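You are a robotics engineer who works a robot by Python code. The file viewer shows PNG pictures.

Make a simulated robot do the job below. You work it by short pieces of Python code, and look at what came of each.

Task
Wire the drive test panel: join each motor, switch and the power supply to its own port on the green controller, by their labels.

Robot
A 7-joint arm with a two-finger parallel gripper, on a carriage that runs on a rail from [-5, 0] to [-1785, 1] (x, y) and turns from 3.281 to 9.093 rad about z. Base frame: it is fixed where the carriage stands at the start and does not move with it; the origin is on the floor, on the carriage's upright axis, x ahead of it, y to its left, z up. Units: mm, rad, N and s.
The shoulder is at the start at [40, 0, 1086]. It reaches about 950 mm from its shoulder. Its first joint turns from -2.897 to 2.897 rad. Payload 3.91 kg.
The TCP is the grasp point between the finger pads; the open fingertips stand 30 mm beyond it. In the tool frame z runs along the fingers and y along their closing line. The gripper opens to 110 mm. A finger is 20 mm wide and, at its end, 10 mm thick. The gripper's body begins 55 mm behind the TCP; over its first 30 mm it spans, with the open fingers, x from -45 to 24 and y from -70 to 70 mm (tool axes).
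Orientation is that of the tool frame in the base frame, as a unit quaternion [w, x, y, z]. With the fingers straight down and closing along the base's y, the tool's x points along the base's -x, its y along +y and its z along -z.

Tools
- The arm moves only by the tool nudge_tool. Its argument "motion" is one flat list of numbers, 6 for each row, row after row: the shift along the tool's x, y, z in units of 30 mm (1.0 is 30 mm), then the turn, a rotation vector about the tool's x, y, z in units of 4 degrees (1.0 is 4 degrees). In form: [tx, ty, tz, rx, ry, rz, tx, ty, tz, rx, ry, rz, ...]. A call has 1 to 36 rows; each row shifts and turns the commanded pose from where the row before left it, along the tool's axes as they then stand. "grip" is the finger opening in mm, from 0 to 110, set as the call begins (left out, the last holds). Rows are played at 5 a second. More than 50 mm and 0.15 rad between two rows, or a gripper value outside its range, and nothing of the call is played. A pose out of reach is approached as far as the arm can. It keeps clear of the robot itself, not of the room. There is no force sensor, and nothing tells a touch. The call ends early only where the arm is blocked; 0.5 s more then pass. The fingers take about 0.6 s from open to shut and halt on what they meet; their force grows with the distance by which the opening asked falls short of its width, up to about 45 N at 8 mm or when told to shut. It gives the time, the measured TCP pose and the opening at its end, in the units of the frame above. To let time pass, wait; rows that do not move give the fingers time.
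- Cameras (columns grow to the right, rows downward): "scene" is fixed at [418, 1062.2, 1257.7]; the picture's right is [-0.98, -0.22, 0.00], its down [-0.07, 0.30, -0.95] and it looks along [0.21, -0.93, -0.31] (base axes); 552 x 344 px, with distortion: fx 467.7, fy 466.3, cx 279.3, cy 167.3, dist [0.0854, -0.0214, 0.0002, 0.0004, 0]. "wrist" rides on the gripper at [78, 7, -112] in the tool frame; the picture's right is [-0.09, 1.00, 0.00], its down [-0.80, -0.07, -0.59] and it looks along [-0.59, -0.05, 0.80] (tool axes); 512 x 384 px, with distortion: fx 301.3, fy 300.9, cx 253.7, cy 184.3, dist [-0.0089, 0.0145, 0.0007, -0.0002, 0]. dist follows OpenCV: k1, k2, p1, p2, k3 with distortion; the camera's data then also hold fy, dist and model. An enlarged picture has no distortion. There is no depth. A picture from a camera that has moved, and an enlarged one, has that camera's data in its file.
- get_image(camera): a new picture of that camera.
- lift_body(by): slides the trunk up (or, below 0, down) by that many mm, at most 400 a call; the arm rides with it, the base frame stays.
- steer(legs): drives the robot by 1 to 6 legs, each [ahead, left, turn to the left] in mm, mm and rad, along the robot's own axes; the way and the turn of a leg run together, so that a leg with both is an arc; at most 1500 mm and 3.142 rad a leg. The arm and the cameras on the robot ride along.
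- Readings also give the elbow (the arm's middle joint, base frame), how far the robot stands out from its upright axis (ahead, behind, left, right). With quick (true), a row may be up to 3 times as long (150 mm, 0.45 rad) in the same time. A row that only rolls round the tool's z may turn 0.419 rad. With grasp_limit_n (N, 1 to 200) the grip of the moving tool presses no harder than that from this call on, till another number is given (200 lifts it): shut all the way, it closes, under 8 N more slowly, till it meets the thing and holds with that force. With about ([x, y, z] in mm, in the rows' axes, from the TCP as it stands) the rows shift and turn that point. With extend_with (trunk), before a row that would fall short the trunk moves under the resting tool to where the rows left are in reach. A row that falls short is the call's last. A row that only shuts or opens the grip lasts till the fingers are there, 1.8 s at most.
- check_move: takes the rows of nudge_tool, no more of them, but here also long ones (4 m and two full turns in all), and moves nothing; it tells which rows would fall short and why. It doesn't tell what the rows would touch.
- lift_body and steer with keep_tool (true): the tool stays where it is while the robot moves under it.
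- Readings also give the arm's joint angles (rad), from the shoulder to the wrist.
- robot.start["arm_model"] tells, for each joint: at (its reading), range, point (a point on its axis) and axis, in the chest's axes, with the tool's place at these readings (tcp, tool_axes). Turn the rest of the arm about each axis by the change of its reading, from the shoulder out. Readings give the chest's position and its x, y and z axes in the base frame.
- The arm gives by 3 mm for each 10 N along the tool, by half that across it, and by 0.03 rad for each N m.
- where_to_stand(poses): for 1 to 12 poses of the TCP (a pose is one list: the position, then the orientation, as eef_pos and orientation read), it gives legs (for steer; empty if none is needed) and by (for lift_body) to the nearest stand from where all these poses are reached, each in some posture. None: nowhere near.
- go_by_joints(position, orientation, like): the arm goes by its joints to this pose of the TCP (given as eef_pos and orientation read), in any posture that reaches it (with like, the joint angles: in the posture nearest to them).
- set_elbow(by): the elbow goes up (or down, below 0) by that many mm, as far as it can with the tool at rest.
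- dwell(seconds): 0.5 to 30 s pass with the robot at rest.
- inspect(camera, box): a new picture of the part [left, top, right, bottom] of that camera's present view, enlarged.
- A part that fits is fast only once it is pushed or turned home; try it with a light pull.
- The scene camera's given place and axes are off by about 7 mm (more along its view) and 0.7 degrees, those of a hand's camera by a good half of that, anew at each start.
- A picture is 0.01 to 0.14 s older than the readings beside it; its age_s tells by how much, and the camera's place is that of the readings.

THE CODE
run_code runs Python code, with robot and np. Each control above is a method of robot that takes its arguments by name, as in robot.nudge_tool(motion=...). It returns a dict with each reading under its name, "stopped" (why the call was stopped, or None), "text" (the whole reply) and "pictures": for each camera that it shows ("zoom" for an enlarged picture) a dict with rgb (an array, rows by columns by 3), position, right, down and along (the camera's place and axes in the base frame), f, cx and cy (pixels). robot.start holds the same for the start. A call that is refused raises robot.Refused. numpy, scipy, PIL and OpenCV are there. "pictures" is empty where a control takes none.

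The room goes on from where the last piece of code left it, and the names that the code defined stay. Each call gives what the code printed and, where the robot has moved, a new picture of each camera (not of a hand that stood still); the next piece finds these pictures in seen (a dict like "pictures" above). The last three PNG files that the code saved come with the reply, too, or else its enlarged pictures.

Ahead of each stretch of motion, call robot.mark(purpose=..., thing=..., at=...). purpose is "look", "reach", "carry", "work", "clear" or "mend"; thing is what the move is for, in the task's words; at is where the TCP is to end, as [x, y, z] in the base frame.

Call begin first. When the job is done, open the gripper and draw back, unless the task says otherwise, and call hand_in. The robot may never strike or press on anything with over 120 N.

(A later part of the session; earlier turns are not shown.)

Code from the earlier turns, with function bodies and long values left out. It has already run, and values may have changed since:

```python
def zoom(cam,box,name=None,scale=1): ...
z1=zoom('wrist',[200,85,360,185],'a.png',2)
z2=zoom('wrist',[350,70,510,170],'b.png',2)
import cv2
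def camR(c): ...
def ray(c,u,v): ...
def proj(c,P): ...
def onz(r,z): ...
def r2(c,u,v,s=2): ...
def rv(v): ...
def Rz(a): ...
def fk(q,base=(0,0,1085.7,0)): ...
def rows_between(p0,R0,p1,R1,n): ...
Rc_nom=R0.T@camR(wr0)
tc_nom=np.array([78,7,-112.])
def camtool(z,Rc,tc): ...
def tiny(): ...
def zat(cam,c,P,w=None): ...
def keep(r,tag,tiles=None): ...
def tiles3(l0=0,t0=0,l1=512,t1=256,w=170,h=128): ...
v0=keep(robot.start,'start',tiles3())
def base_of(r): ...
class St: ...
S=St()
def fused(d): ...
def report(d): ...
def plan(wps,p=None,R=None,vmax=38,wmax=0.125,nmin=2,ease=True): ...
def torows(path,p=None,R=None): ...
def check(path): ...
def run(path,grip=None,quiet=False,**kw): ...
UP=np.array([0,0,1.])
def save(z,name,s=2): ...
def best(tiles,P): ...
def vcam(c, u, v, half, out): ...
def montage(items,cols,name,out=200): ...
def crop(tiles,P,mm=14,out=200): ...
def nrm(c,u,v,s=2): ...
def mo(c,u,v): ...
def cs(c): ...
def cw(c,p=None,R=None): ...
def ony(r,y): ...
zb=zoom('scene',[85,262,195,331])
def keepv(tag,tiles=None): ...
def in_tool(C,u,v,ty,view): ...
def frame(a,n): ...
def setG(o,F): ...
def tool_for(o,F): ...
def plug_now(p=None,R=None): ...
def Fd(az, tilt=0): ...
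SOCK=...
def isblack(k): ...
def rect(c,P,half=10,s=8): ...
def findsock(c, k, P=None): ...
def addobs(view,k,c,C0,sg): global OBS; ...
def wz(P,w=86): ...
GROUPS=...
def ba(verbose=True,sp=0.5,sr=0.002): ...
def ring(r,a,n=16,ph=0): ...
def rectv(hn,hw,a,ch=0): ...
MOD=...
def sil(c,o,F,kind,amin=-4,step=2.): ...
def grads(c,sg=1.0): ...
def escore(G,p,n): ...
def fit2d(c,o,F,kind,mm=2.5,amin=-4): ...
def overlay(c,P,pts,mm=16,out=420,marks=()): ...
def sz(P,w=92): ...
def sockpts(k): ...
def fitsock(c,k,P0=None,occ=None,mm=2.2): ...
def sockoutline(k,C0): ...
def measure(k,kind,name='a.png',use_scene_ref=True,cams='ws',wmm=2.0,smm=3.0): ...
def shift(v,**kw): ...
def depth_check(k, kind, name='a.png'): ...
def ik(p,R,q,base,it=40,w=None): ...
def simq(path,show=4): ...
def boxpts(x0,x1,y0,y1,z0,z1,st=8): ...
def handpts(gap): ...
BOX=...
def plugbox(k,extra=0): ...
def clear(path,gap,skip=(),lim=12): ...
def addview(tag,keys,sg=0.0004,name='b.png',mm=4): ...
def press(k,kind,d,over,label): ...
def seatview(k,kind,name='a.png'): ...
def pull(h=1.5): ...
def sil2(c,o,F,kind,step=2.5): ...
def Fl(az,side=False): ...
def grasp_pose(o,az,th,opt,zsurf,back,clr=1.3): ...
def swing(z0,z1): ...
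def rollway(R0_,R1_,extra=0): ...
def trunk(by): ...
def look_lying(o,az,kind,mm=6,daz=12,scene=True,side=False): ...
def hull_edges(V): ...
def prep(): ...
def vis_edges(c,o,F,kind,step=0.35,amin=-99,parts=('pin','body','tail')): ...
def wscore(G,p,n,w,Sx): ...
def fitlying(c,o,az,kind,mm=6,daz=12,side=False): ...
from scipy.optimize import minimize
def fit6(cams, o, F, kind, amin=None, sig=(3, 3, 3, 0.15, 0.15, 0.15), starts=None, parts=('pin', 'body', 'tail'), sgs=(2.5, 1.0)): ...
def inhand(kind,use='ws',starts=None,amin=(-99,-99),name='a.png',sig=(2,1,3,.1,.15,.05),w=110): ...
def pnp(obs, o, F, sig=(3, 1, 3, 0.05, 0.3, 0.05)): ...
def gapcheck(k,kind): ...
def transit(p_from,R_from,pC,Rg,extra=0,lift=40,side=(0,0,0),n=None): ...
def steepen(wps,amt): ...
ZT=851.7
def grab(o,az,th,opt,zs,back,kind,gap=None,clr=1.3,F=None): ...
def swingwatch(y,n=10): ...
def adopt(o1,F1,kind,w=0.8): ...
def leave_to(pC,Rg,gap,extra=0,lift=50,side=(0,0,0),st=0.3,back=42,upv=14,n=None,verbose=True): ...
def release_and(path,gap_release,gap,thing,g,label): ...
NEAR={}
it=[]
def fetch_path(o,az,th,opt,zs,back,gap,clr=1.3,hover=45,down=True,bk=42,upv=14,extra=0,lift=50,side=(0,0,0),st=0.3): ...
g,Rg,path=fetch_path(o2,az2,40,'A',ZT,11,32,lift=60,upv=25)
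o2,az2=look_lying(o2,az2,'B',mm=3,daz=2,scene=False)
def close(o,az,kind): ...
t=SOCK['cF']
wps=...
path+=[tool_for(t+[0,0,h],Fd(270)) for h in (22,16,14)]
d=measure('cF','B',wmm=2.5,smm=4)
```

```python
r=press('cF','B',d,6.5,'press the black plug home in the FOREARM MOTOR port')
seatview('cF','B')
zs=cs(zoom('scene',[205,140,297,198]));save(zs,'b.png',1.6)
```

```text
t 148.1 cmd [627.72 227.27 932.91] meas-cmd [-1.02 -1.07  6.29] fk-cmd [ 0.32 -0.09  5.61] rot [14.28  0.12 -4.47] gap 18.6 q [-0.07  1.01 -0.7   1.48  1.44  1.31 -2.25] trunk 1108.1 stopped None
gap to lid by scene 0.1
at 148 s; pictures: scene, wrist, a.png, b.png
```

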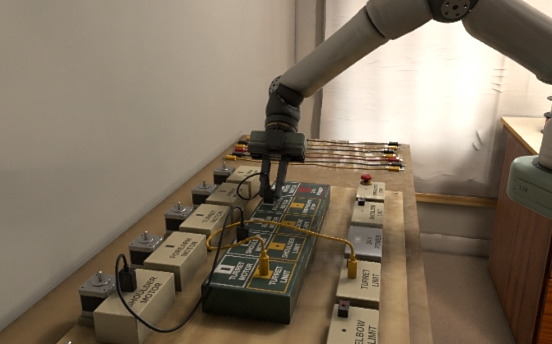

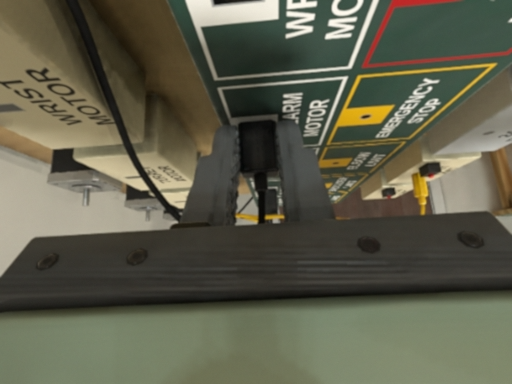

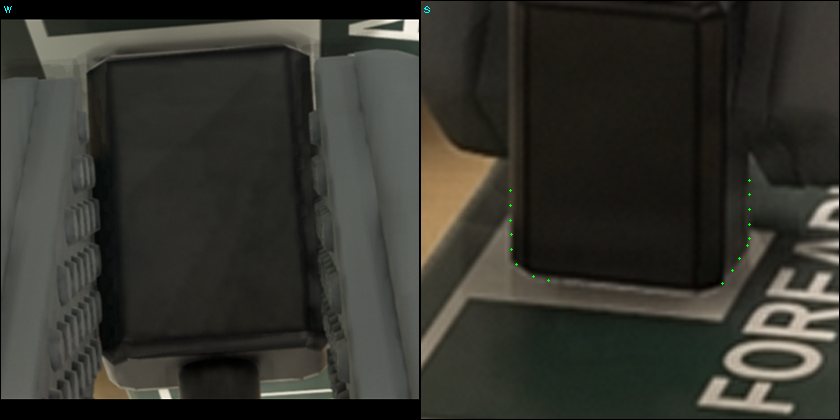

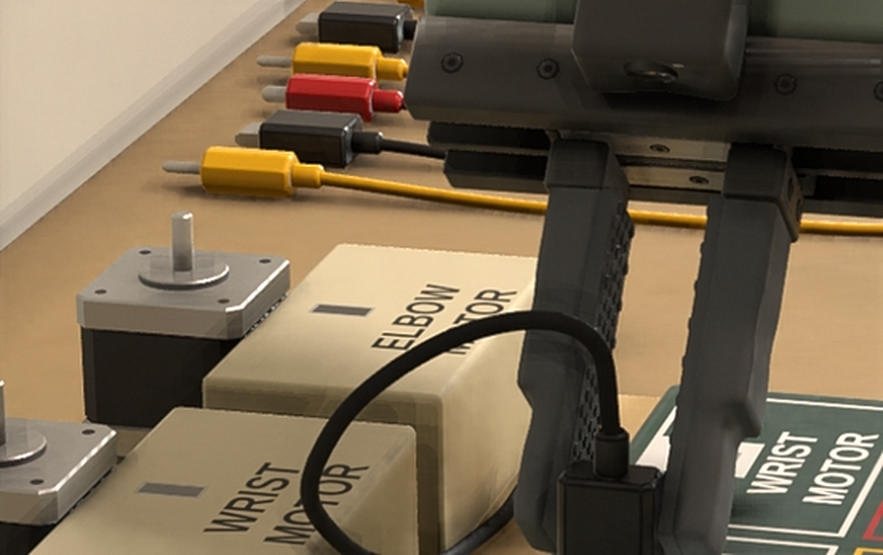

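```python
r=pull(1.7);print('gap',gapcheck('cF','B'))
plugbox('cF',10)
o2=np.array([700,-50,858.4]);az2=-70
g,Rg,path=fetch_path(o2,az2,66,'B',ZT,15,34,hover=85,down=False,lift=40,side=(-30,0,0),upv=20)
simq(path,6)
```

```text
t 148.7 cmd [627.72 227.27 941.11] meas-cmd [-0.92 -0.67 -1.71] fk-cmd [ 0.04  0.51 -1.02] rot [ 1.71  2.78 -3.5 ] gap 18.6 q [-0.07  1.   -0.71  1.48  1.43  1.3  -2.24] trunk 1107.6 stopped None
gap 1.3322676295501878e-15
25 every row is in reach {('finger', 'table'): (1.8, 25), ('finger', 'plugcF'): (6.9, 0)}
0 [-0.07  0.98 -0.73  1.48  1.4   1.32 -2.23] elbow [ 328.  176. 1297.] 0.000
6 [-0.19  0.9  -0.98  1.53  1.19  1.3  -1.57] elbow [ 295.  191. 1329.] 0.000
12 [-0.25  1.02 -1.19  1.47  1.07  1.35 -0.77] elbow [ 301.  220. 1294.] 0.000
18 [-0.25  1.18 -1.36  1.45  1.13  1.25 -0.06] elbow [ 319.  234. 1246.] 0.000
24 [-0.2   1.41 -1.49  1.33  1.14  1.19  0.66] elbow [ 347.  232. 1166.] 0.000
at 149 s; pictures: scene, wrist, 473_zoom.png
```

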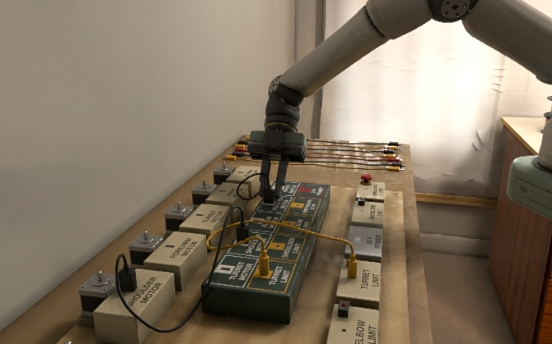

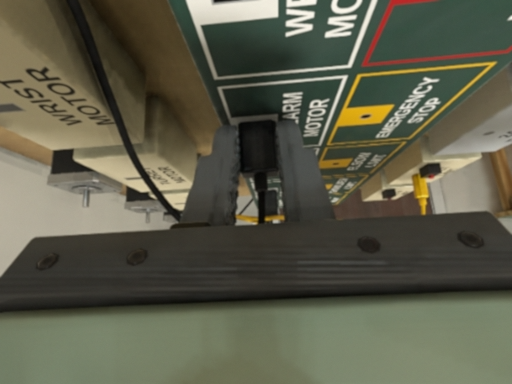

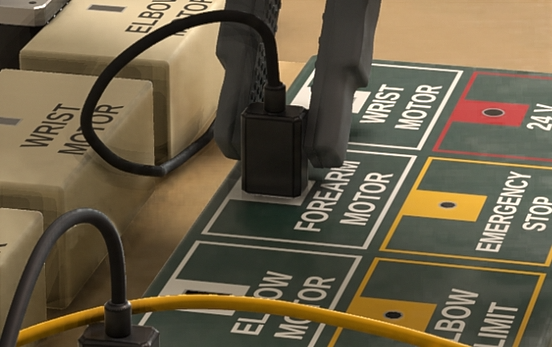

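```python
r=release_and(path,30,34,'forearm motor cable, second plug',g,'black plug in the FOREARM MOTOR port')
zs=cs(zoom('scene',[215,140,307,198]));save(zs,'b.png',1.4)
```

```text
t 154.7 cmd [690.7  -24.44 969.47] meas-cmd [-0.2  -0.36 -0.27] fk-cmd [-0.91  0.88 -0.82] rot [ 1.46 -0.92 -6.13] gap 33.6 q [-0.2   1.42 -1.49  1.33  1.15  1.19  0.66] trunk 1108.5 stopped None
at 155 s; pictures: scene, wrist, b.png
```

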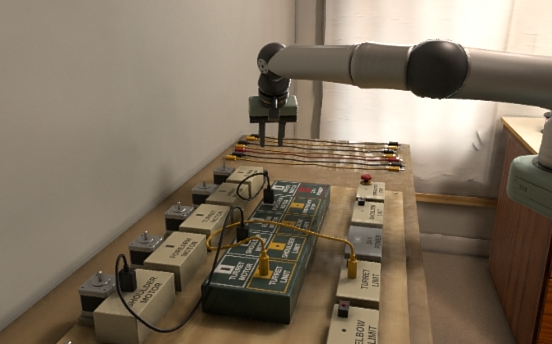

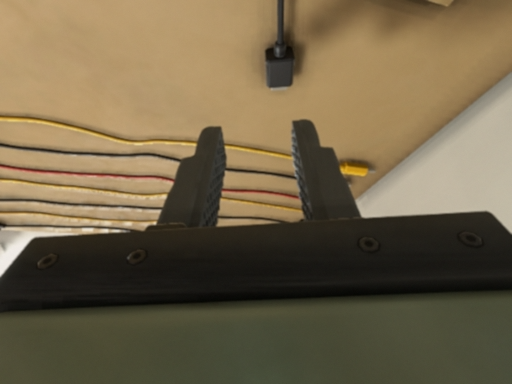

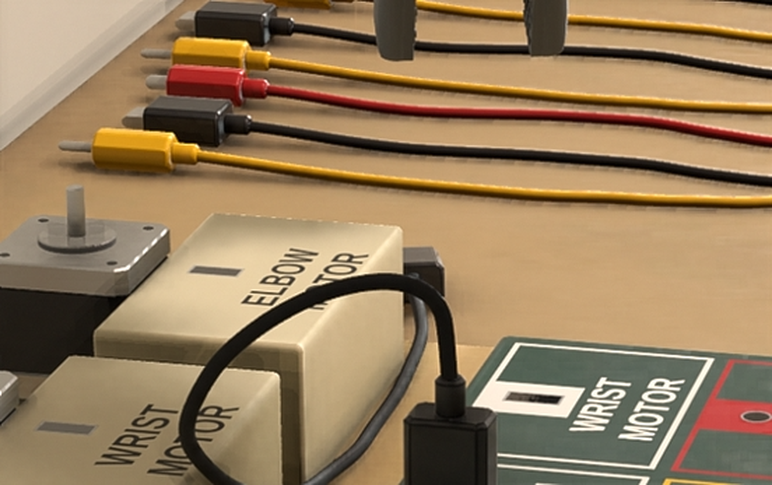

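```python
def guess(u0,v0_,u1,v1_,z):
    c=cw(seen['wrist']);a=onz(ray(c,u0,v0_),z);b=onz(ray(c,u1,v1_),z);return a,np.degrees(np.arctan2(*(a-b)[1::-1]))
o2,az2=guess(279.5,84,280,45,858.4);print(o2,az2)
o2,az2=look_lying(o2,az2,'B',mm=7,daz=6)
g,Rg=grasp_pose(o2,az2,66,'B',ZT,15);print(clear([(g,Rg)],32,lim=30),check(plan([(g,Rg)])))
```

```text
[724.07 -67.39 858.4 ] -71.21020772505365
wrist [723.16 -65.45 858.4 ] -71.21020772505365
scene [722.21 -61.14 858.4 ] -69.71020772505365
{('finger', 'table'): (1.8, 0), ('body', 'mE'): (26.4, 0)} every row is in reach
at 155 s; pictures: scene, wrist, a.png
```

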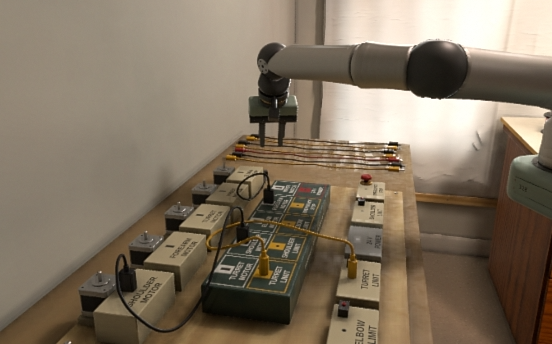

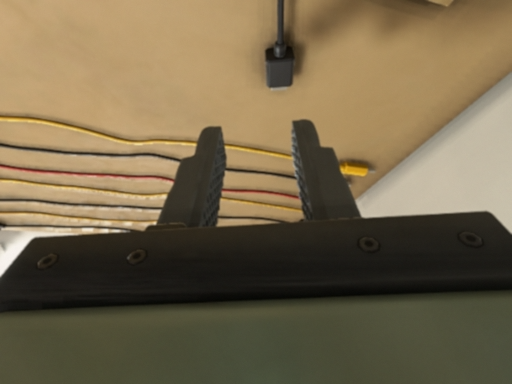

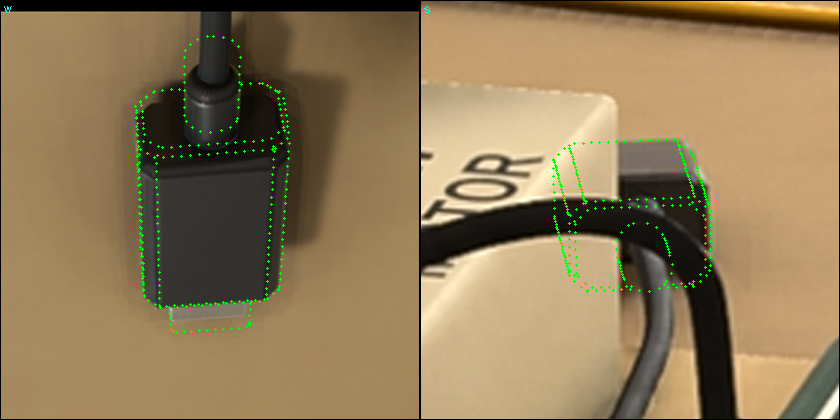

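```python
def Fp(az,pitch): return Fl(az)@rv([0,np.radians(pitch),0])     # pitch > 0: nose up
def rest(o_xy,az,pitch,kind,zs):
    F=Fp(az,pitch);M=MOD[kind];low=min((M[k]@F.T)[:,2].min() for k in('pin','body','tail'));return np.array([o_xy[0],o_xy[1],zs-low]),F
def fitrest(cams,o,az,kind,zs,pitches=np.arange(-14,8.1,1.)):
    GG=[grads(c,1.1) for c in cams];out=[]
    for pt in pitches:
        o0,F0=rest(o,az,pt,kind,zs);V=[vis_edges(c,o0,F0,kind,0.5) for c in cams];a=Fl(az)[:,2];w_=np.cross(UP,a)
        def cost(y):
            o1,F1=rest(o+a*y[0]+w_*y[1],az+y[2],pt,kind,zs)
            return -sum(np.log((escore(G,proj(c,o1+X@F1.T),n)**1.5*w).sum()/w.sum()) for c,G,(p,n,w,X) in zip(cams,GG,V))
        y0=min(([s_,t_,0] for s_ in np.arange(-7,7.1,0.5) for t_ in (-.6,0,.6)),key=cost)
        so=minimize(cost,y0,method='Nelder-Mead',options=dict(initial_simplex=np.r_[[y0],y0+np.diag([.3,.3,1])],xatol=0.02,fatol=1e-4));out.append((so.fun,pt,so.x))
    print('pitch score',[(p_,round(float(np.exp(-f_)),2)) for f_,p_,_ in sorted(out,key=lambda t:t[0])[:6]])
    f_,pt,y=min(out,key=lambda t:t[0]);o1,F1=rest(o+a*y[0]+w_*y[1],az+y[2],pt,kind,zs)
    montage([('',overlay(c,o1-10*F1[:,2],vis_edges(c,o1,F1,kind,0.7)[0],mm=28)) for c in cams],2,'a.png',420)
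    print(o1,az+y[2],pt);return o1,az+y[2],pt,F1
o2,az2,pt,F2=fitrest([wz(o2-10*Fl(az2)[:,2],86)],o2,az2,'B',ZT)
```

```text
pitch score [(np.float64(-8.0), 0.77), (np.float64(-7.0), 0.72), (np.float64(-9.0), 0.7), (np.float64(-10.0), 0.69), (np.float64(-4.0), 0.69), (np.float64(-6.0), 0.69)]
[722.98 -64.87 858.2 ] -70.7560253786898 -8.0
at 155 s; pictures: a.png
```

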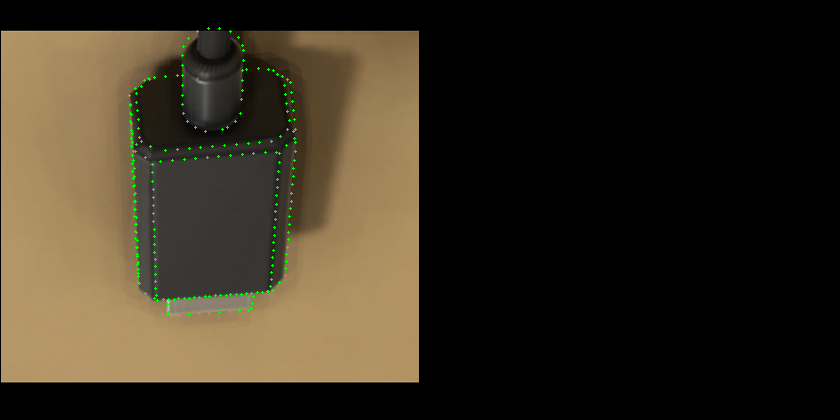

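```python
g,Rg=grasp_pose(o2,az2,74,'B',ZT,15.5,clr=3.6)
r=run(plan([(g+[0,0,28],Rg),(g,Rg)],vmax=20),grip=32)
o2,az2,pt,F2=fitrest([wz(o2-10*Fl(az2)[:,2],90)],o2,az2,'B',ZT,np.arange(-11,-4.9,1))
print(Rg.T@(o2-g))
```

```text
t 156.4 cmd [715.15 -42.43 886.89] meas-cmd [-0.15  0.03 -1.09] fk-cmd [-0.57  1.83 -1.34] rot [-1.67  2.2  -1.95] gap 31.6 q [-0.04  1.49 -1.36  1.15  1.22  1.19  0.69] trunk 1109.0 stopped None
pitch score [(np.float64(-8.0), 0.65), (np.float64(-9.0), 0.63), (np.float64(-7.0), 0.58), (np.float64(-10.0), 0.57), (np.float64(-6.0), 0.56), (np.float64(-11.0), 0.56)]
[723.11 -64.68 858.2 ] -71.22645043800242 -8.0
[-14.81   0.18  34.1 ]
at 156 s; pictures: scene, wrist, a.png
```

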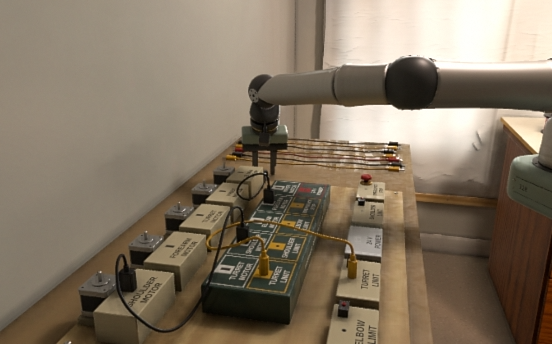

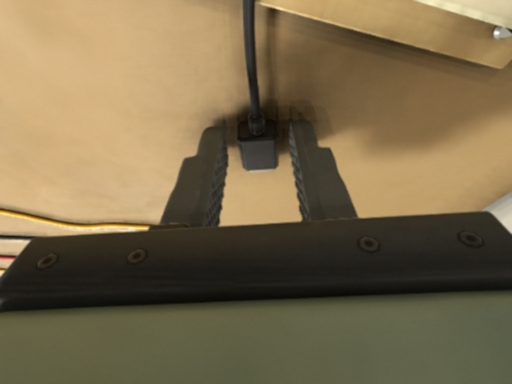

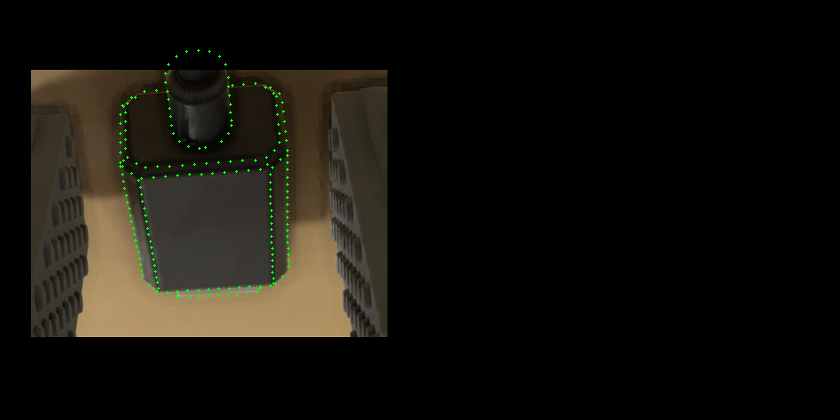

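```python
def closeF(o,F):
    run([(S.p,S.R)],grip=0);setG(o,F);S.Go[1]=0.15;S.GF=rv(swing(S.GF[:,1],np.array([0,np.sign(S.GF[1,1]),0])))@S.GF
closeF(o2,Fp(az2,-8.3))
t=SOCK['mF']
wps=[tool_for((720,-58,900),Fd(289,80)),tool_for((705,20,1020),Fd(283,62)),tool_for((705,200,1085),Fd(275,28)),tool_for((722,380,1055),Fd(270,4)),tool_for(t+[0,0,105],Fd(270))]
path=plan(wps,vmax=32);print(len(path),check(path),clear(path+[tool_for(t,Fd(270))],19,lim=25))
print(np.degrees(np.arccos(S.GF[2,2])),S.GF.T@(np.array([0,0,30])-S.Go))
robot.mark(purpose='carry',thing='forearm motor cable, second plug, to the FOREARM MOTOR',at=list(tool_for(t,Fd(270))[0]))
```

```text
t 157.0 cmd [715.15 -42.43 886.89] meas-cmd [-0.15 -0.17 -0.99] fk-cmd [-0.46  1.33 -0.54] rot [-0.05  1.05 -1.72] gap 18.7 q [-0.04  1.49 -1.36  1.15  1.22  1.19  0.69] trunk 1109.0 stopped None
21 every row is in reach {('finger', 'table'): (19.9, 0), ('finger', 'mF'): (5.8, 21), ('finger', 'motmF'): (-3.8, 21), ('finger', 'shaftmF'): (15.2, 21), ('body', 'mT'): (9.7, 21), ('body', 'motmT'): (2.3, 21), ('body', 'shaftmT'): (12.7, 21), ('wrist', 'shaftmT'): (20.9, 21)}
65.7 [ -2.36   0.15 -15.19]
at 157 s; pictures: scene, wrist
```

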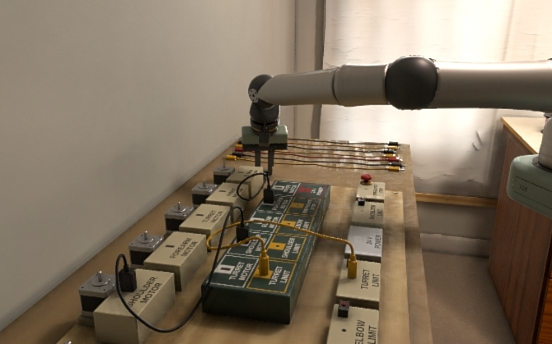

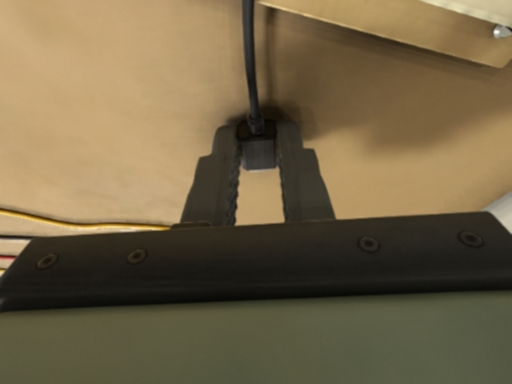

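```python
zb_=sz((775,577,915),92);save(zb_,'a.png',1.6)
C=cs(zb)
y=SOCK['mS'][1]
print('shaft top',ony(r2(C,148,97),y),'shaft foot',ony(r2(C,154,190),y),'holes',ony(r2(C,198,281),y+15.5),ony(r2(C,326,156),y-15.5),'lid edge',onz(r2(C,95,492),907.4))
```

```text
shaft top [775.09 577.89 928.87] shaft foot [776.11 577.89 914.56] holes [759.98 593.39 912.64] [760.07 562.39 912.71] lid edge [751.36 630.5  907.4 ]
at 157 s; pictures: a.png
```

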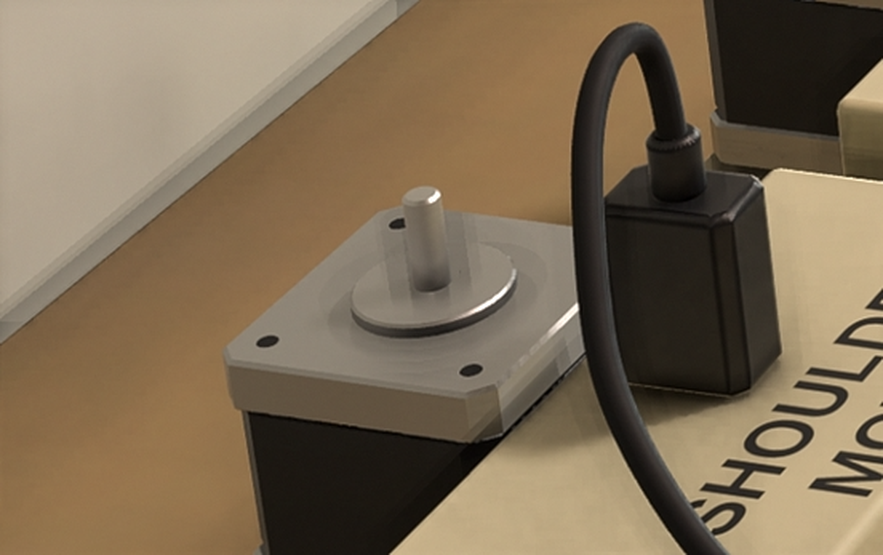

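```python
for k in GROUPS[2]:
    y=SOCK[k][1];BOX['mot'+k]=(754.5,797,y-21.5,y+21.5,863,912.8);BOX['shaft'+k]=(772,779,y-3,y+3,863,929.5);BOX['boss'+k]=(764,787,y-11,y+11,863,915)
print(clear([tool_for(t,Fd(270))],19,lim=12))
r=run(path)
trunk(-70)
o1,F1=inhand('B',starts=[np.zeros(6),[0,0,0,0,-.03,0],[0,0,0,0,.03,0]]);print(F1[:,2])
print(check(plan([tool_for(t-[0,0,7],Fd(270))])))
```

```text
{('finger', 'mF'): (5.8, 0), ('finger', 'motmF'): (0.4, 0), ('finger', 'bossmF'): (9.2, 0), ('body', 'mT'): (9.7, 0), ('body', 'motmT'): (6.5, 0), ('body', 'bossmT'): (10.9, 0)}
t 161.7 cmd [ 735.25  431.16 1039.69] meas-cmd [-0.25 -0.16  0.21] fk-cmd [-0.56  0.09 -0.42] rot [-3.24  0.42  1.96] gap 18.7 q [ 0.03  1.37 -0.73  0.48  1.89  1.37  1.48] trunk 1105.2 stopped None
trunk 1037.9 meas-cmd [-0.75 -0.66 -2.39] None
shift [-1.39  1.16  1.77] turn deg [-1.54  0.72 -1.31]
[-0.03 -0.01 -1.  ]
every row is in reach
at 163 s; pictures: scene, wrist, a.png
```

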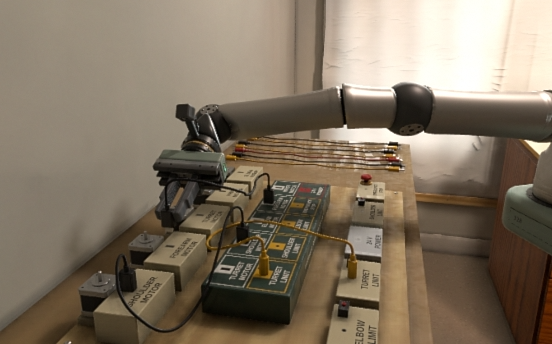

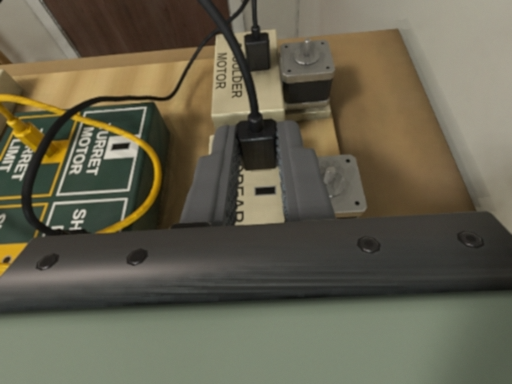

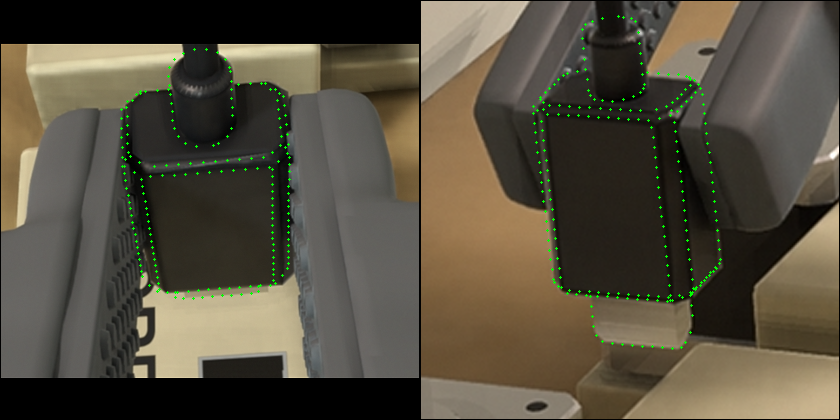

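```python
r=run(plan([tool_for(t+[0,0,9.5+7],Fd(270))],vmax=12))
d=measure('mF','B',wmm=2,smm=4)
```

```text
t 164.4 cmd [735.25 431.16 951.19] meas-cmd [-0.45 -0.46 -1.79] fk-cmd [ 0.74 -0.27 -3.08] rot [1.86 1.61 2.72] gap 18.7 q [ 0.02  1.41 -0.78  0.5   1.95  1.38  1.45] trunk 1038.1 stopped None
w plug shift mm [ 0.01 -0.08] socket shift mm [ 0.52 -1.29]
s plug shift mm [0.76 2.79] socket shift mm [ 0.01 -0.04]
tip - socket [-0.73  0.42  4.1 ] correction [-0.73  0.42 -2.9 ] resid [-0.05  0.02 -0.06 -0.04]
at 164 s; pictures: scene, wrist, a.png
```

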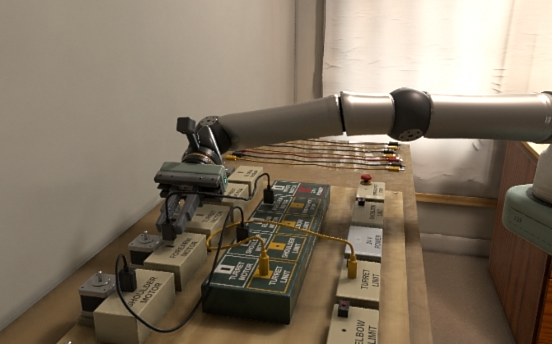

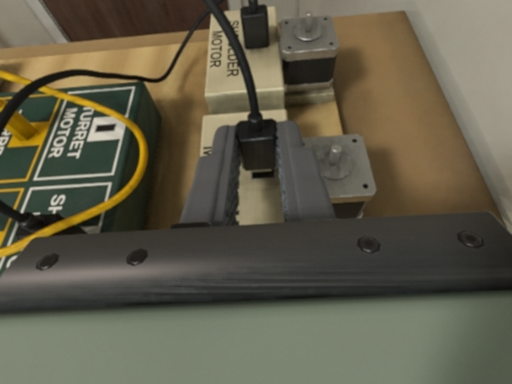

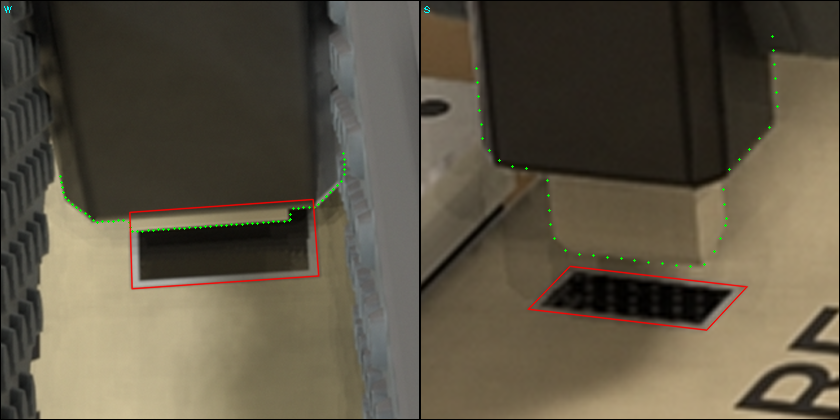

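```python
S.p=S.p-[0,0,2.3]
r=press('mF','B',d,5.5,'press the black plug home in the FOREARM MOTOR')
seatview('mF','B')
```

```text
t 166.4 cmd [735.98 430.74 929.79] meas-cmd [-0.48 -0.44  5.71] fk-cmd [ 0.16 -0.14  3.62] rot [16.38 -1.88  5.52] gap 18.7 q [ 0.03  1.43 -0.76  0.48  1.96  1.36  1.43] trunk 1038.1 stopped None
gap to lid by scene 0.0
at 166 s; pictures: scene, wrist, a.png
```

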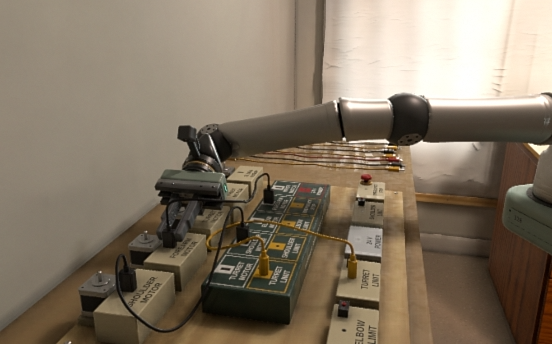

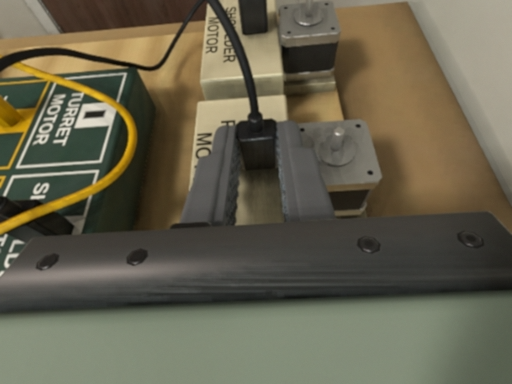

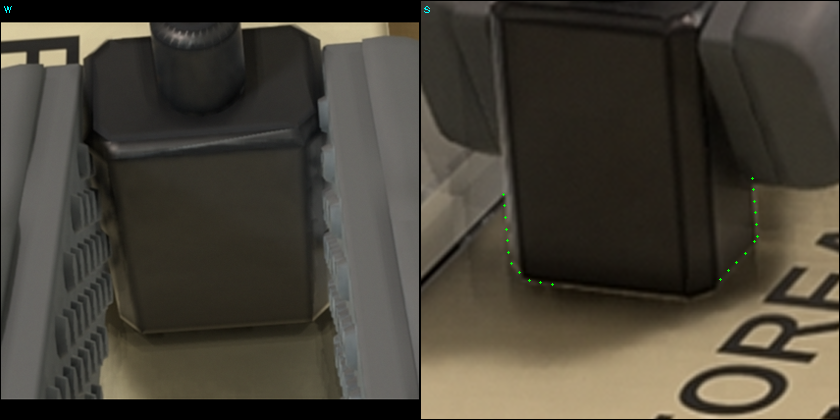

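```python
r=pull(1.5);print('gap',gapcheck('mF','B'))
plugbox('mF',10)
zs=cs(zoom('scene',[140,140,300,270]));save(zs,'b.png',1.7)
```

```text
t 167.0 cmd [735.98 430.74 936.79] meas-cmd [-0.38 -0.04 -0.99] fk-cmd [ 0.66 -0.4  -2.36] rot [1.86 1.61 2.72] gap 18.7 q [ 0.03  1.43 -0.76  0.48  1.95  1.36  1.44] trunk 1037.9 stopped None
gap 0.10000000000000142
at 167 s; pictures: scene, wrist, b.png
```

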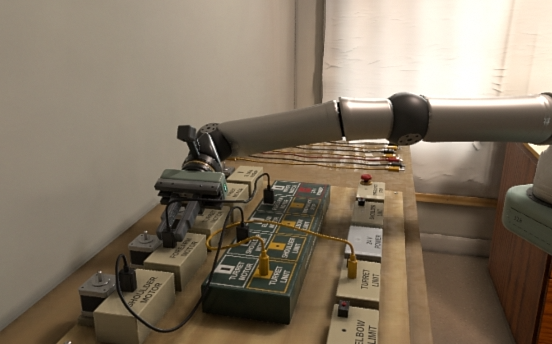

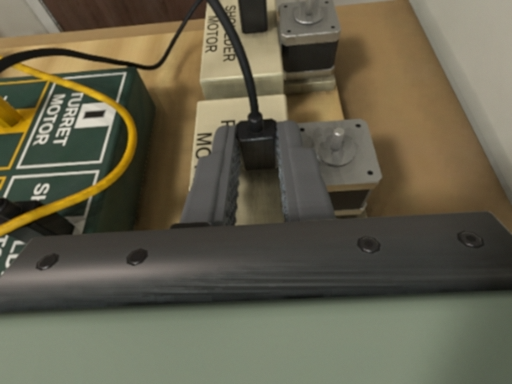

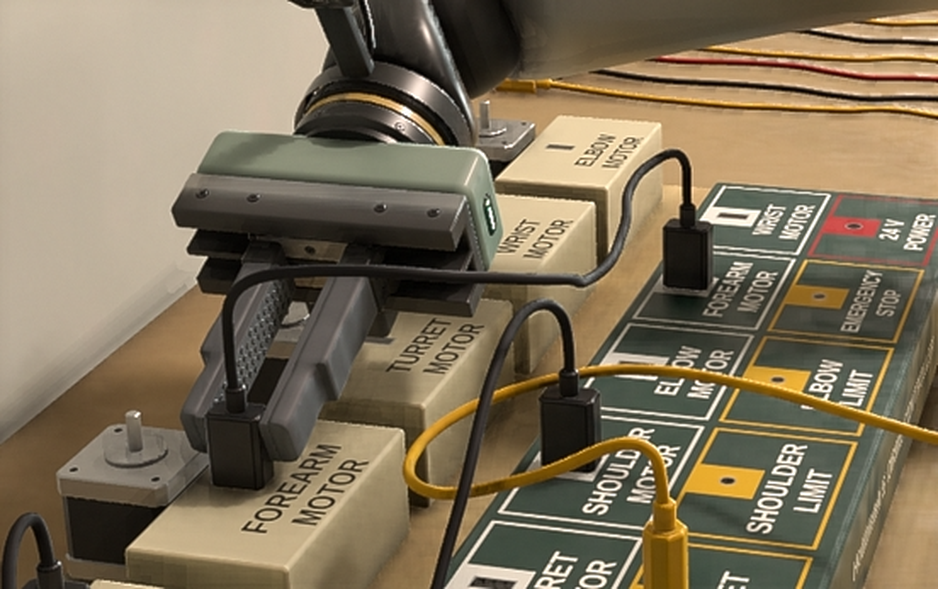

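```python
robot.mark(purpose='clear',thing='black plug in the FOREARM MOTOR',at=list(S.p-100*S.R[:,2]+[0,0,75]))
run([(S.p,S.R)],grip=25,quiet=True)
r=run(plan([(S.p-25*S.R[:,2]+[0,0,3],S.R),(S.p-100*S.R[:,2]+[0,0,5],S.R)],vmax=28))
def trunk(by):
    r=robot.lift_body(by=by);S.r=r;S.p=S.p+[0,0,by]
    print('trunk',r['chest position'][2],'meas-cmd',np.array(r['eef_pos'])-S.p,r['stopped']);return r
trunk(70)
o2,az2=NEAR['Y2'];o2=o2+[1,0,0]
g,Rg,path=fetch_path(o2,az2,40,'A',ZT,11.5,26,clr=1.2,bk=10,upv=10,lift=30,st=0.5)
simq(path,5)
```

```text
t 169.4 cmd [735.98 339.6  982.94] meas-cmd [-1.38 -2.    0.46] fk-cmd [ 0.08  1.01 -0.11] rot [3.05 2.8  3.49] gap 24.8 q [ 0.05  1.26 -0.8   0.77  1.92  1.55  1.31] trunk 1039.1 stopped None
trunk 1107.7 meas-cmd [-0.18 -1.5  -2.14] None
23 every row is in reach {('finger', 'table'): (1.7, 22)}
0 [ 0.05  1.24 -0.81  0.78  1.92  1.57  1.32] elbow [ 378.  152. 1206.] 0.000
5 [-0.09  1.14 -1.12  1.11  1.49  1.82  0.81] elbow [ 347.  183. 1253.] 0.000
10 [-0.2   1.11 -1.31  1.55  1.12  1.74 -0.04] elbow [ 322.  212. 1267.] 0.000
15 [ 0.03  1.21 -1.23  1.61  0.7   1.74 -0.77] elbow [ 371.  149. 1231.] 0.000
20 [ 0.13  1.38 -1.13  1.6   0.6   1.59 -0.96] elbow [ 398.  120. 1165.] 0.000
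22 [ 0.14  1.39 -1.12  1.59  0.61  1.58 -0.96] elbow [ 399.  119. 1160.] 0.000
at 171 s; pictures: scene, wrist
```

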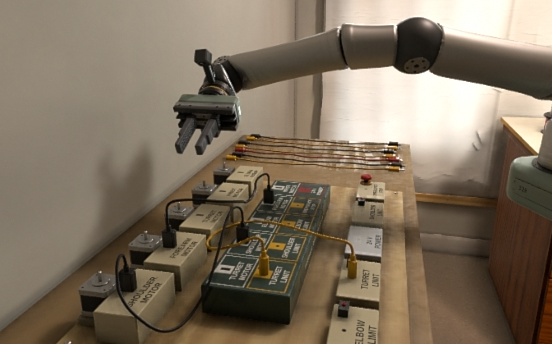

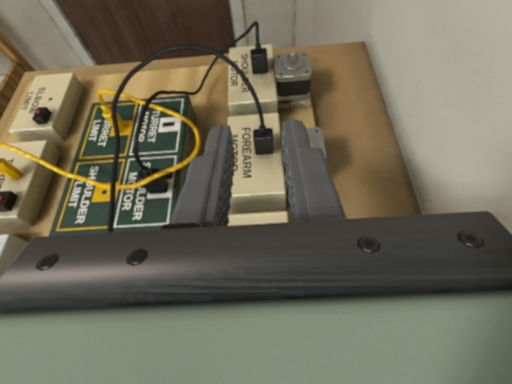

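```python
def est():
    r_=S.r;c=robot.get_image(camera='wrist')['pictures']['wrist']
    Rc=camR(c)@Rc_nom.T;pc=c['position']-S.R@tc_nom;pf=fk(np.array(r_['joint angles']),base_of(r_))[0]
    E=np.array([np.array(r_['eef_pos']),pc,pf])-S.p;print('eef,cam,fk - cmd',E.ravel(),'mean',E.mean(0));return E.mean(0)
e=est()
robot.mark(purpose='reach',thing='yellow cable for the ELBOW LIMIT, near plug',at=list(g))
r=run(path[:-2],grip=26);e2=est()
o2,az2=look_lying(o2,az2,'Y',mm=3,daz=2,scene=False)
```

```text
eef,cam,fk - cmd [-0.18 -1.5  -2.14  0.92 -0.02 -1.22 -0.5  -3.1   0.21] mean [ 0.08 -1.54 -1.05]
t 175.4 cmd [ 411.02 -163.39  887.84] meas-cmd [-1.32 -0.41 -0.64] fk-cmd [0.3  0.56 0.56] rot [ 1.07 -3.52  1.6 ] gap 25.5 q [ 0.21  1.25 -0.97  1.6   0.46  1.51 -0.84] trunk 1105.6 stopped None
eef,cam,fk - cmd [-1.32 -0.41 -0.64 -0.64  0.3  -0.19  0.3   0.56  0.56] mean [-0.55  0.15 -0.09]
wrist [ 376.7  -163.01  858.3 ] 179.75
at 175 s; pictures: scene, wrist, a.png
```

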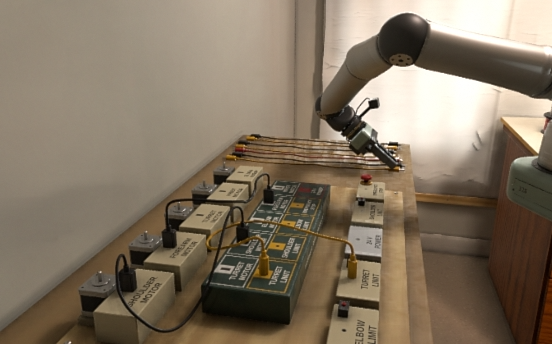

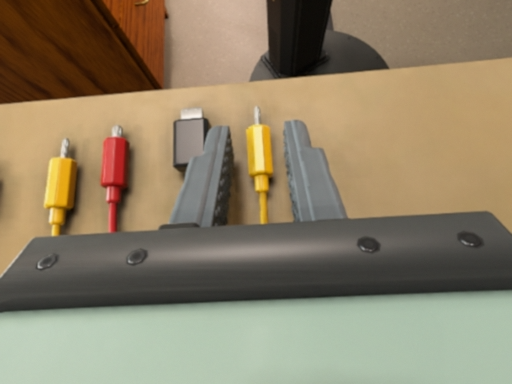

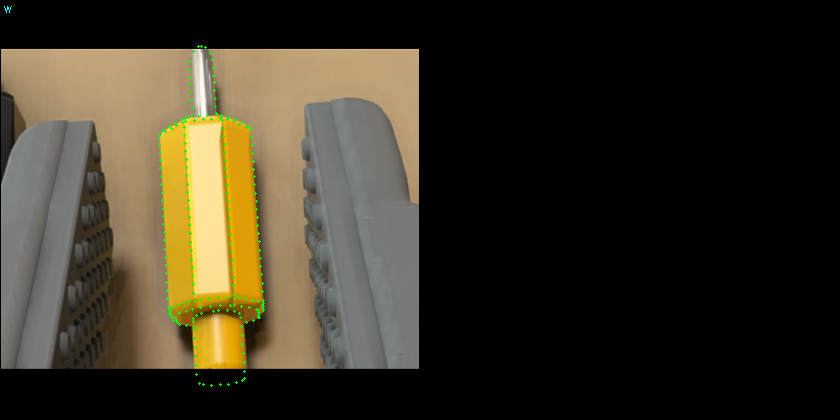

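```python
g,Rg=grasp_pose(o2,az2,40,'A',ZT,11.5,1.0)
run([(g+[0,0,3],Rg),(g,Rg)],quiet=True)
def close(o,az,dn=-0.8):
    closeF(np.array(o)+[0,0,dn],Fl(az))
close(o2,az2)
t=SOCK['cEL']
wps=[tool_for((380,-163,900),Fd(180,88)),tool_for((385,-155,1040),Fd(180,55)),tool_for((395,-125,1150),Fd(180,25)),tool_for((450,40,1130),Fd(175,5)),tool_for((520,240,1030),Fd(172,0)),tool_for((562,328,965),Fd(172,0)),tool_for(t+[0,0,32],Fd(172))]
path=plan(wps,vmax=32);path+=[tool_for(t+[0,0,h],Fd(172)) for h in (25,19.5,17.5)]
print(len(path),check(path),clear(path+[tool_for(t,Fd(172))],12))
robot.mark(purpose='carry',thing='elbow limit cable, first plug, to the ELBOW LIMIT port',at=list(tool_for(t,Fd(172))[0]))
r=run(path)
d=measure('cEL','Y',wmm=2.5,smm=4)
```

```text
t 176.7 cmd [ 411.18 -163.16  879.64] meas-cmd [-0.38  0.46 -1.44] fk-cmd [ 0.67  0.74 -0.32] rot [ 1.09 -0.86 -2.77] gap 11.9 q [ 0.21  1.26 -0.96  1.59  0.47  1.51 -0.84] trunk 1105.6 stopped None
33 every row is in reach {('finger', 'ctrl'): (4.8, 33)}
t 183.7 cmd [548.76 337.44 959.23] meas-cmd [-1.16  0.86 -0.73] fk-cmd [0.29 2.48 0.26] rot [3.29 2.41 2.32] gap 11.9 q [-1.09  1.34 -1.41  1.83  1.46  0.66 -0.1 ] trunk 1105.4 stopped None
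w plug shift mm [ 0.03 -1.31] socket shift mm [-0.56 -0.13]
s plug shift mm [1.05 0.88] socket shift mm [-0.01  0.03]
tip - socket [-1.28  0.88  3.77] correction [-1.28  0.88 -0.43] resid [-0.02  0.04  0.    0.03]
at 184 s; pictures: scene, wrist, a.png
```

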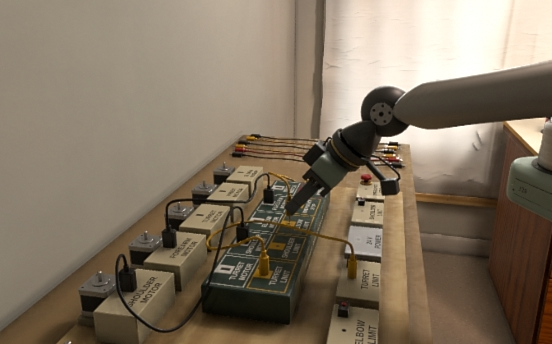

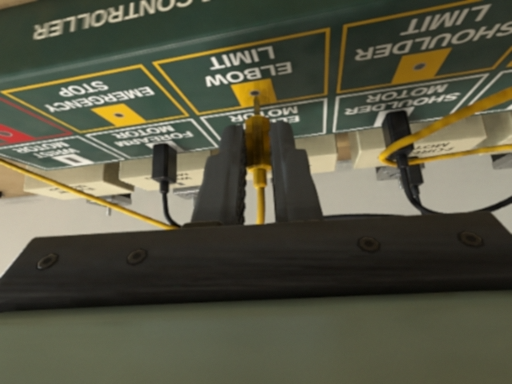

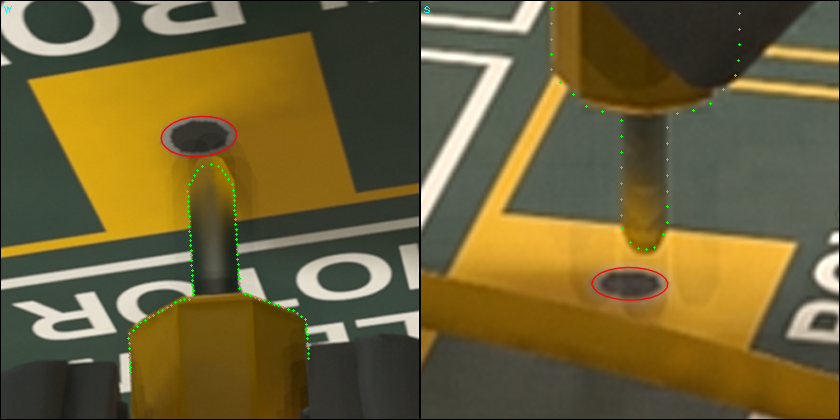

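```python
o1,F1=inhand('Y',w=120,starts=[np.zeros(6),[1,0,1,0,.05,0],[1,0,1,0,-.05,0],[1,0,1,0,0,0]]);print(F1[:,2])
o,F=plug_now();c=wz(o+[0,0,-4],86);save(c,'b.png',1.3)
```

```text
shift [1.06 0.01 1.  ] turn deg [-0.41  0.38  0.64]
[-0.01  0.01 -1.  ]
at 184 s; pictures: a.png, b.png
```

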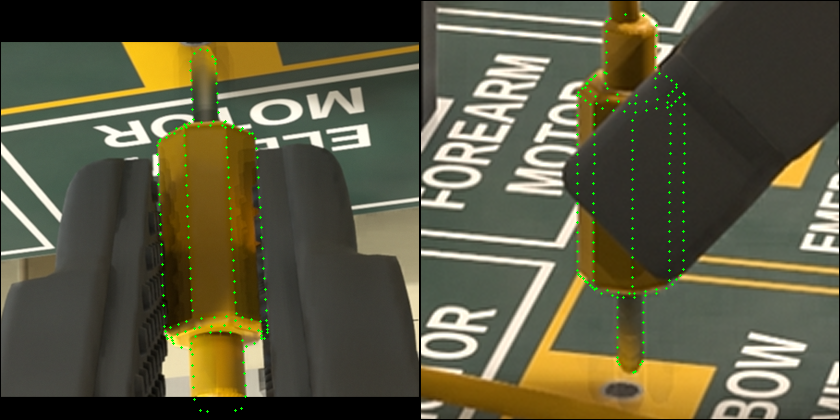

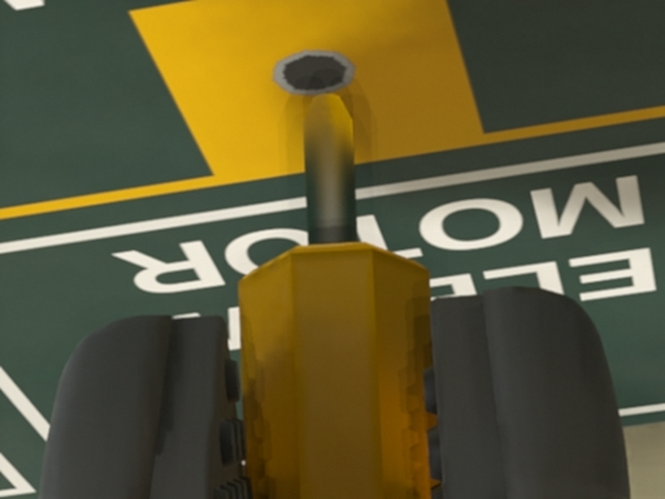

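```python
r=press('cEL','Y',d,6.5,'press the yellow plug home in the ELBOW LIMIT port')
seatview('cEL','Y')
zs=cs(zoom('scene',[245,150,337,208]));save(zs,'b.png',1.6)
```

```text
t 185.7 cmd [550.03 336.56 935.66] meas-cmd [-1.33  0.74  6.64] fk-cmd [-1.42 -0.01  6.23] rot [ 5.1 -8.5  1.1] gap 11.9 q [-1.08  1.35 -1.37  1.84  1.5   0.62 -0.12] trunk 1105.6 stopped None
gap to lid by scene 0.5
at 186 s; pictures: scene, wrist, a.png, b.png
```

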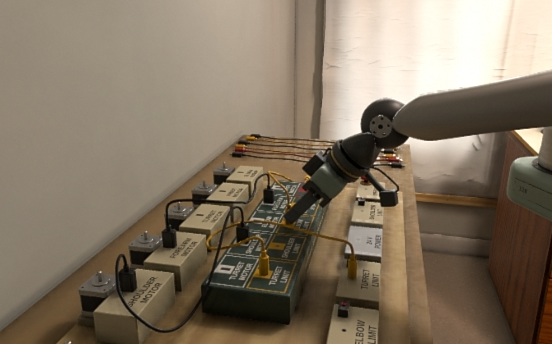

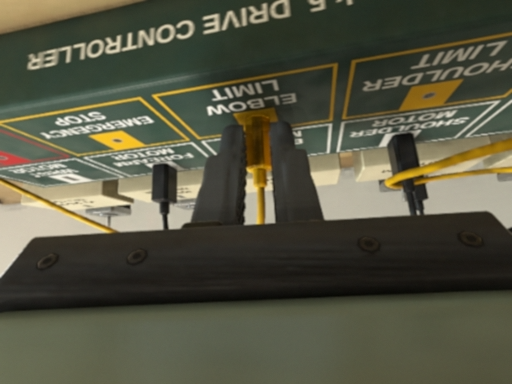

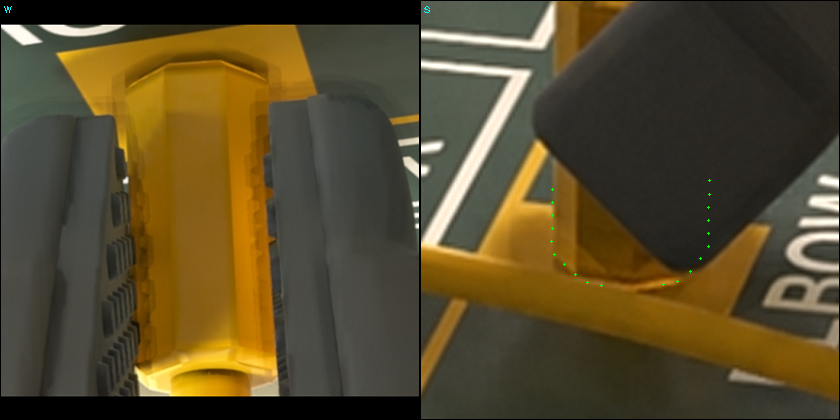

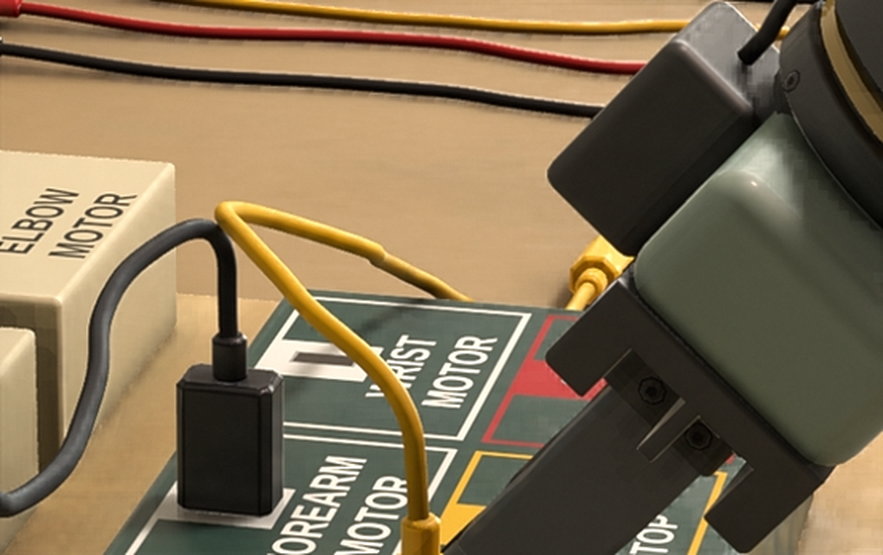

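```python
r=pull(1.7);print('gap',gapcheck('cEL','Y'))
plugbox('cEL',10)
b_=onz(r2(zs,597,275,1.6),861);print(b_)
az2=-100;o2=b_+28*Fl(az2)[:,2];o2[2]=858.3
g,Rg,path=fetch_path(o2,az2,44,'A',ZT,11.5,28,hover=60,down=False,lift=50,side=(-20,0,0),upv=22)
simq(path,6)
```

```text
t 186.4 cmd [550.03 336.56 943.86] meas-cmd [-0.83  0.84 -1.16] fk-cmd [-0.61 -0.16 -1.68] rot [ 2.1   2.5  -0.24] gap 11.9 q [-1.08  1.35 -1.37  1.83  1.48  0.63 -0.12] trunk 1105.2 stopped None
gap -0.19999999999999885
[599.07 -27.17 861.  ]
18 every row is in reach {('finger', 'table'): (1.8, 18), ('finger', 'plugcEL'): (6.0, 0)}
0 [-1.11  1.33 -1.4   1.85  1.44  0.65 -0.1 ] elbow [  58.  391. 1191.] 0.000
6 [-0.95  1.13 -1.48  1.84  1.01  0.97 -0.6 ] elbow [ 113.  358. 1263.] 0.000
12 [-0.59  1.13 -1.33  1.71  0.68  1.03 -1.31] elbow [ 230.  309. 1259.] 0.000
17 [-0.34  1.34 -1.23  1.47  0.44  1.1  -1.6 ] elbow [ 311.  272. 1181.] 0.000
at 186 s; pictures: scene, wrist, 547_zoom.png
```

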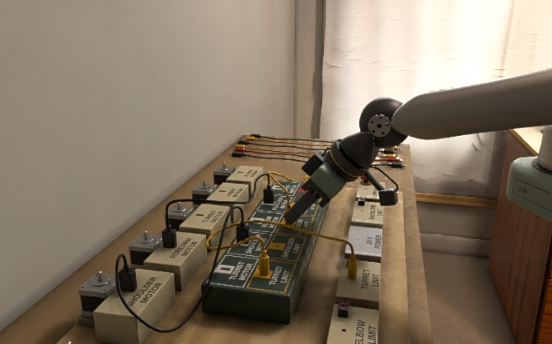

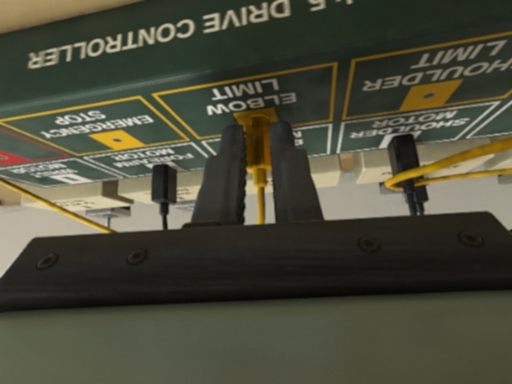

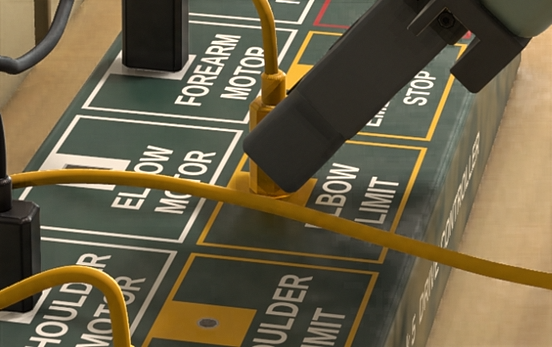

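```python
r=release_and(path,26,28,'elbow limit cable, second plug',g,'yellow plug in the ELBOW LIMIT port')
o2,az2=look_lying(o2,az2,'Y',mm=10,daz=16)
```

```text
t 191.1 cmd [599.95 -22.17 941.03] meas-cmd [-1.75  0.97 -2.33] fk-cmd [-2.21  0.93 -1.03] rot [ 4.03  1.75 -1.7 ] gap 27.5 q [-0.34  1.35 -1.23  1.47  0.45  1.1  -1.61] trunk 1109.2 stopped None
wrist [601.63 -52.9  858.3 ] -89.0
scene [599.79 -50.27 858.3 ] -89.75
at 191 s; pictures: scene, wrist, a.png
```

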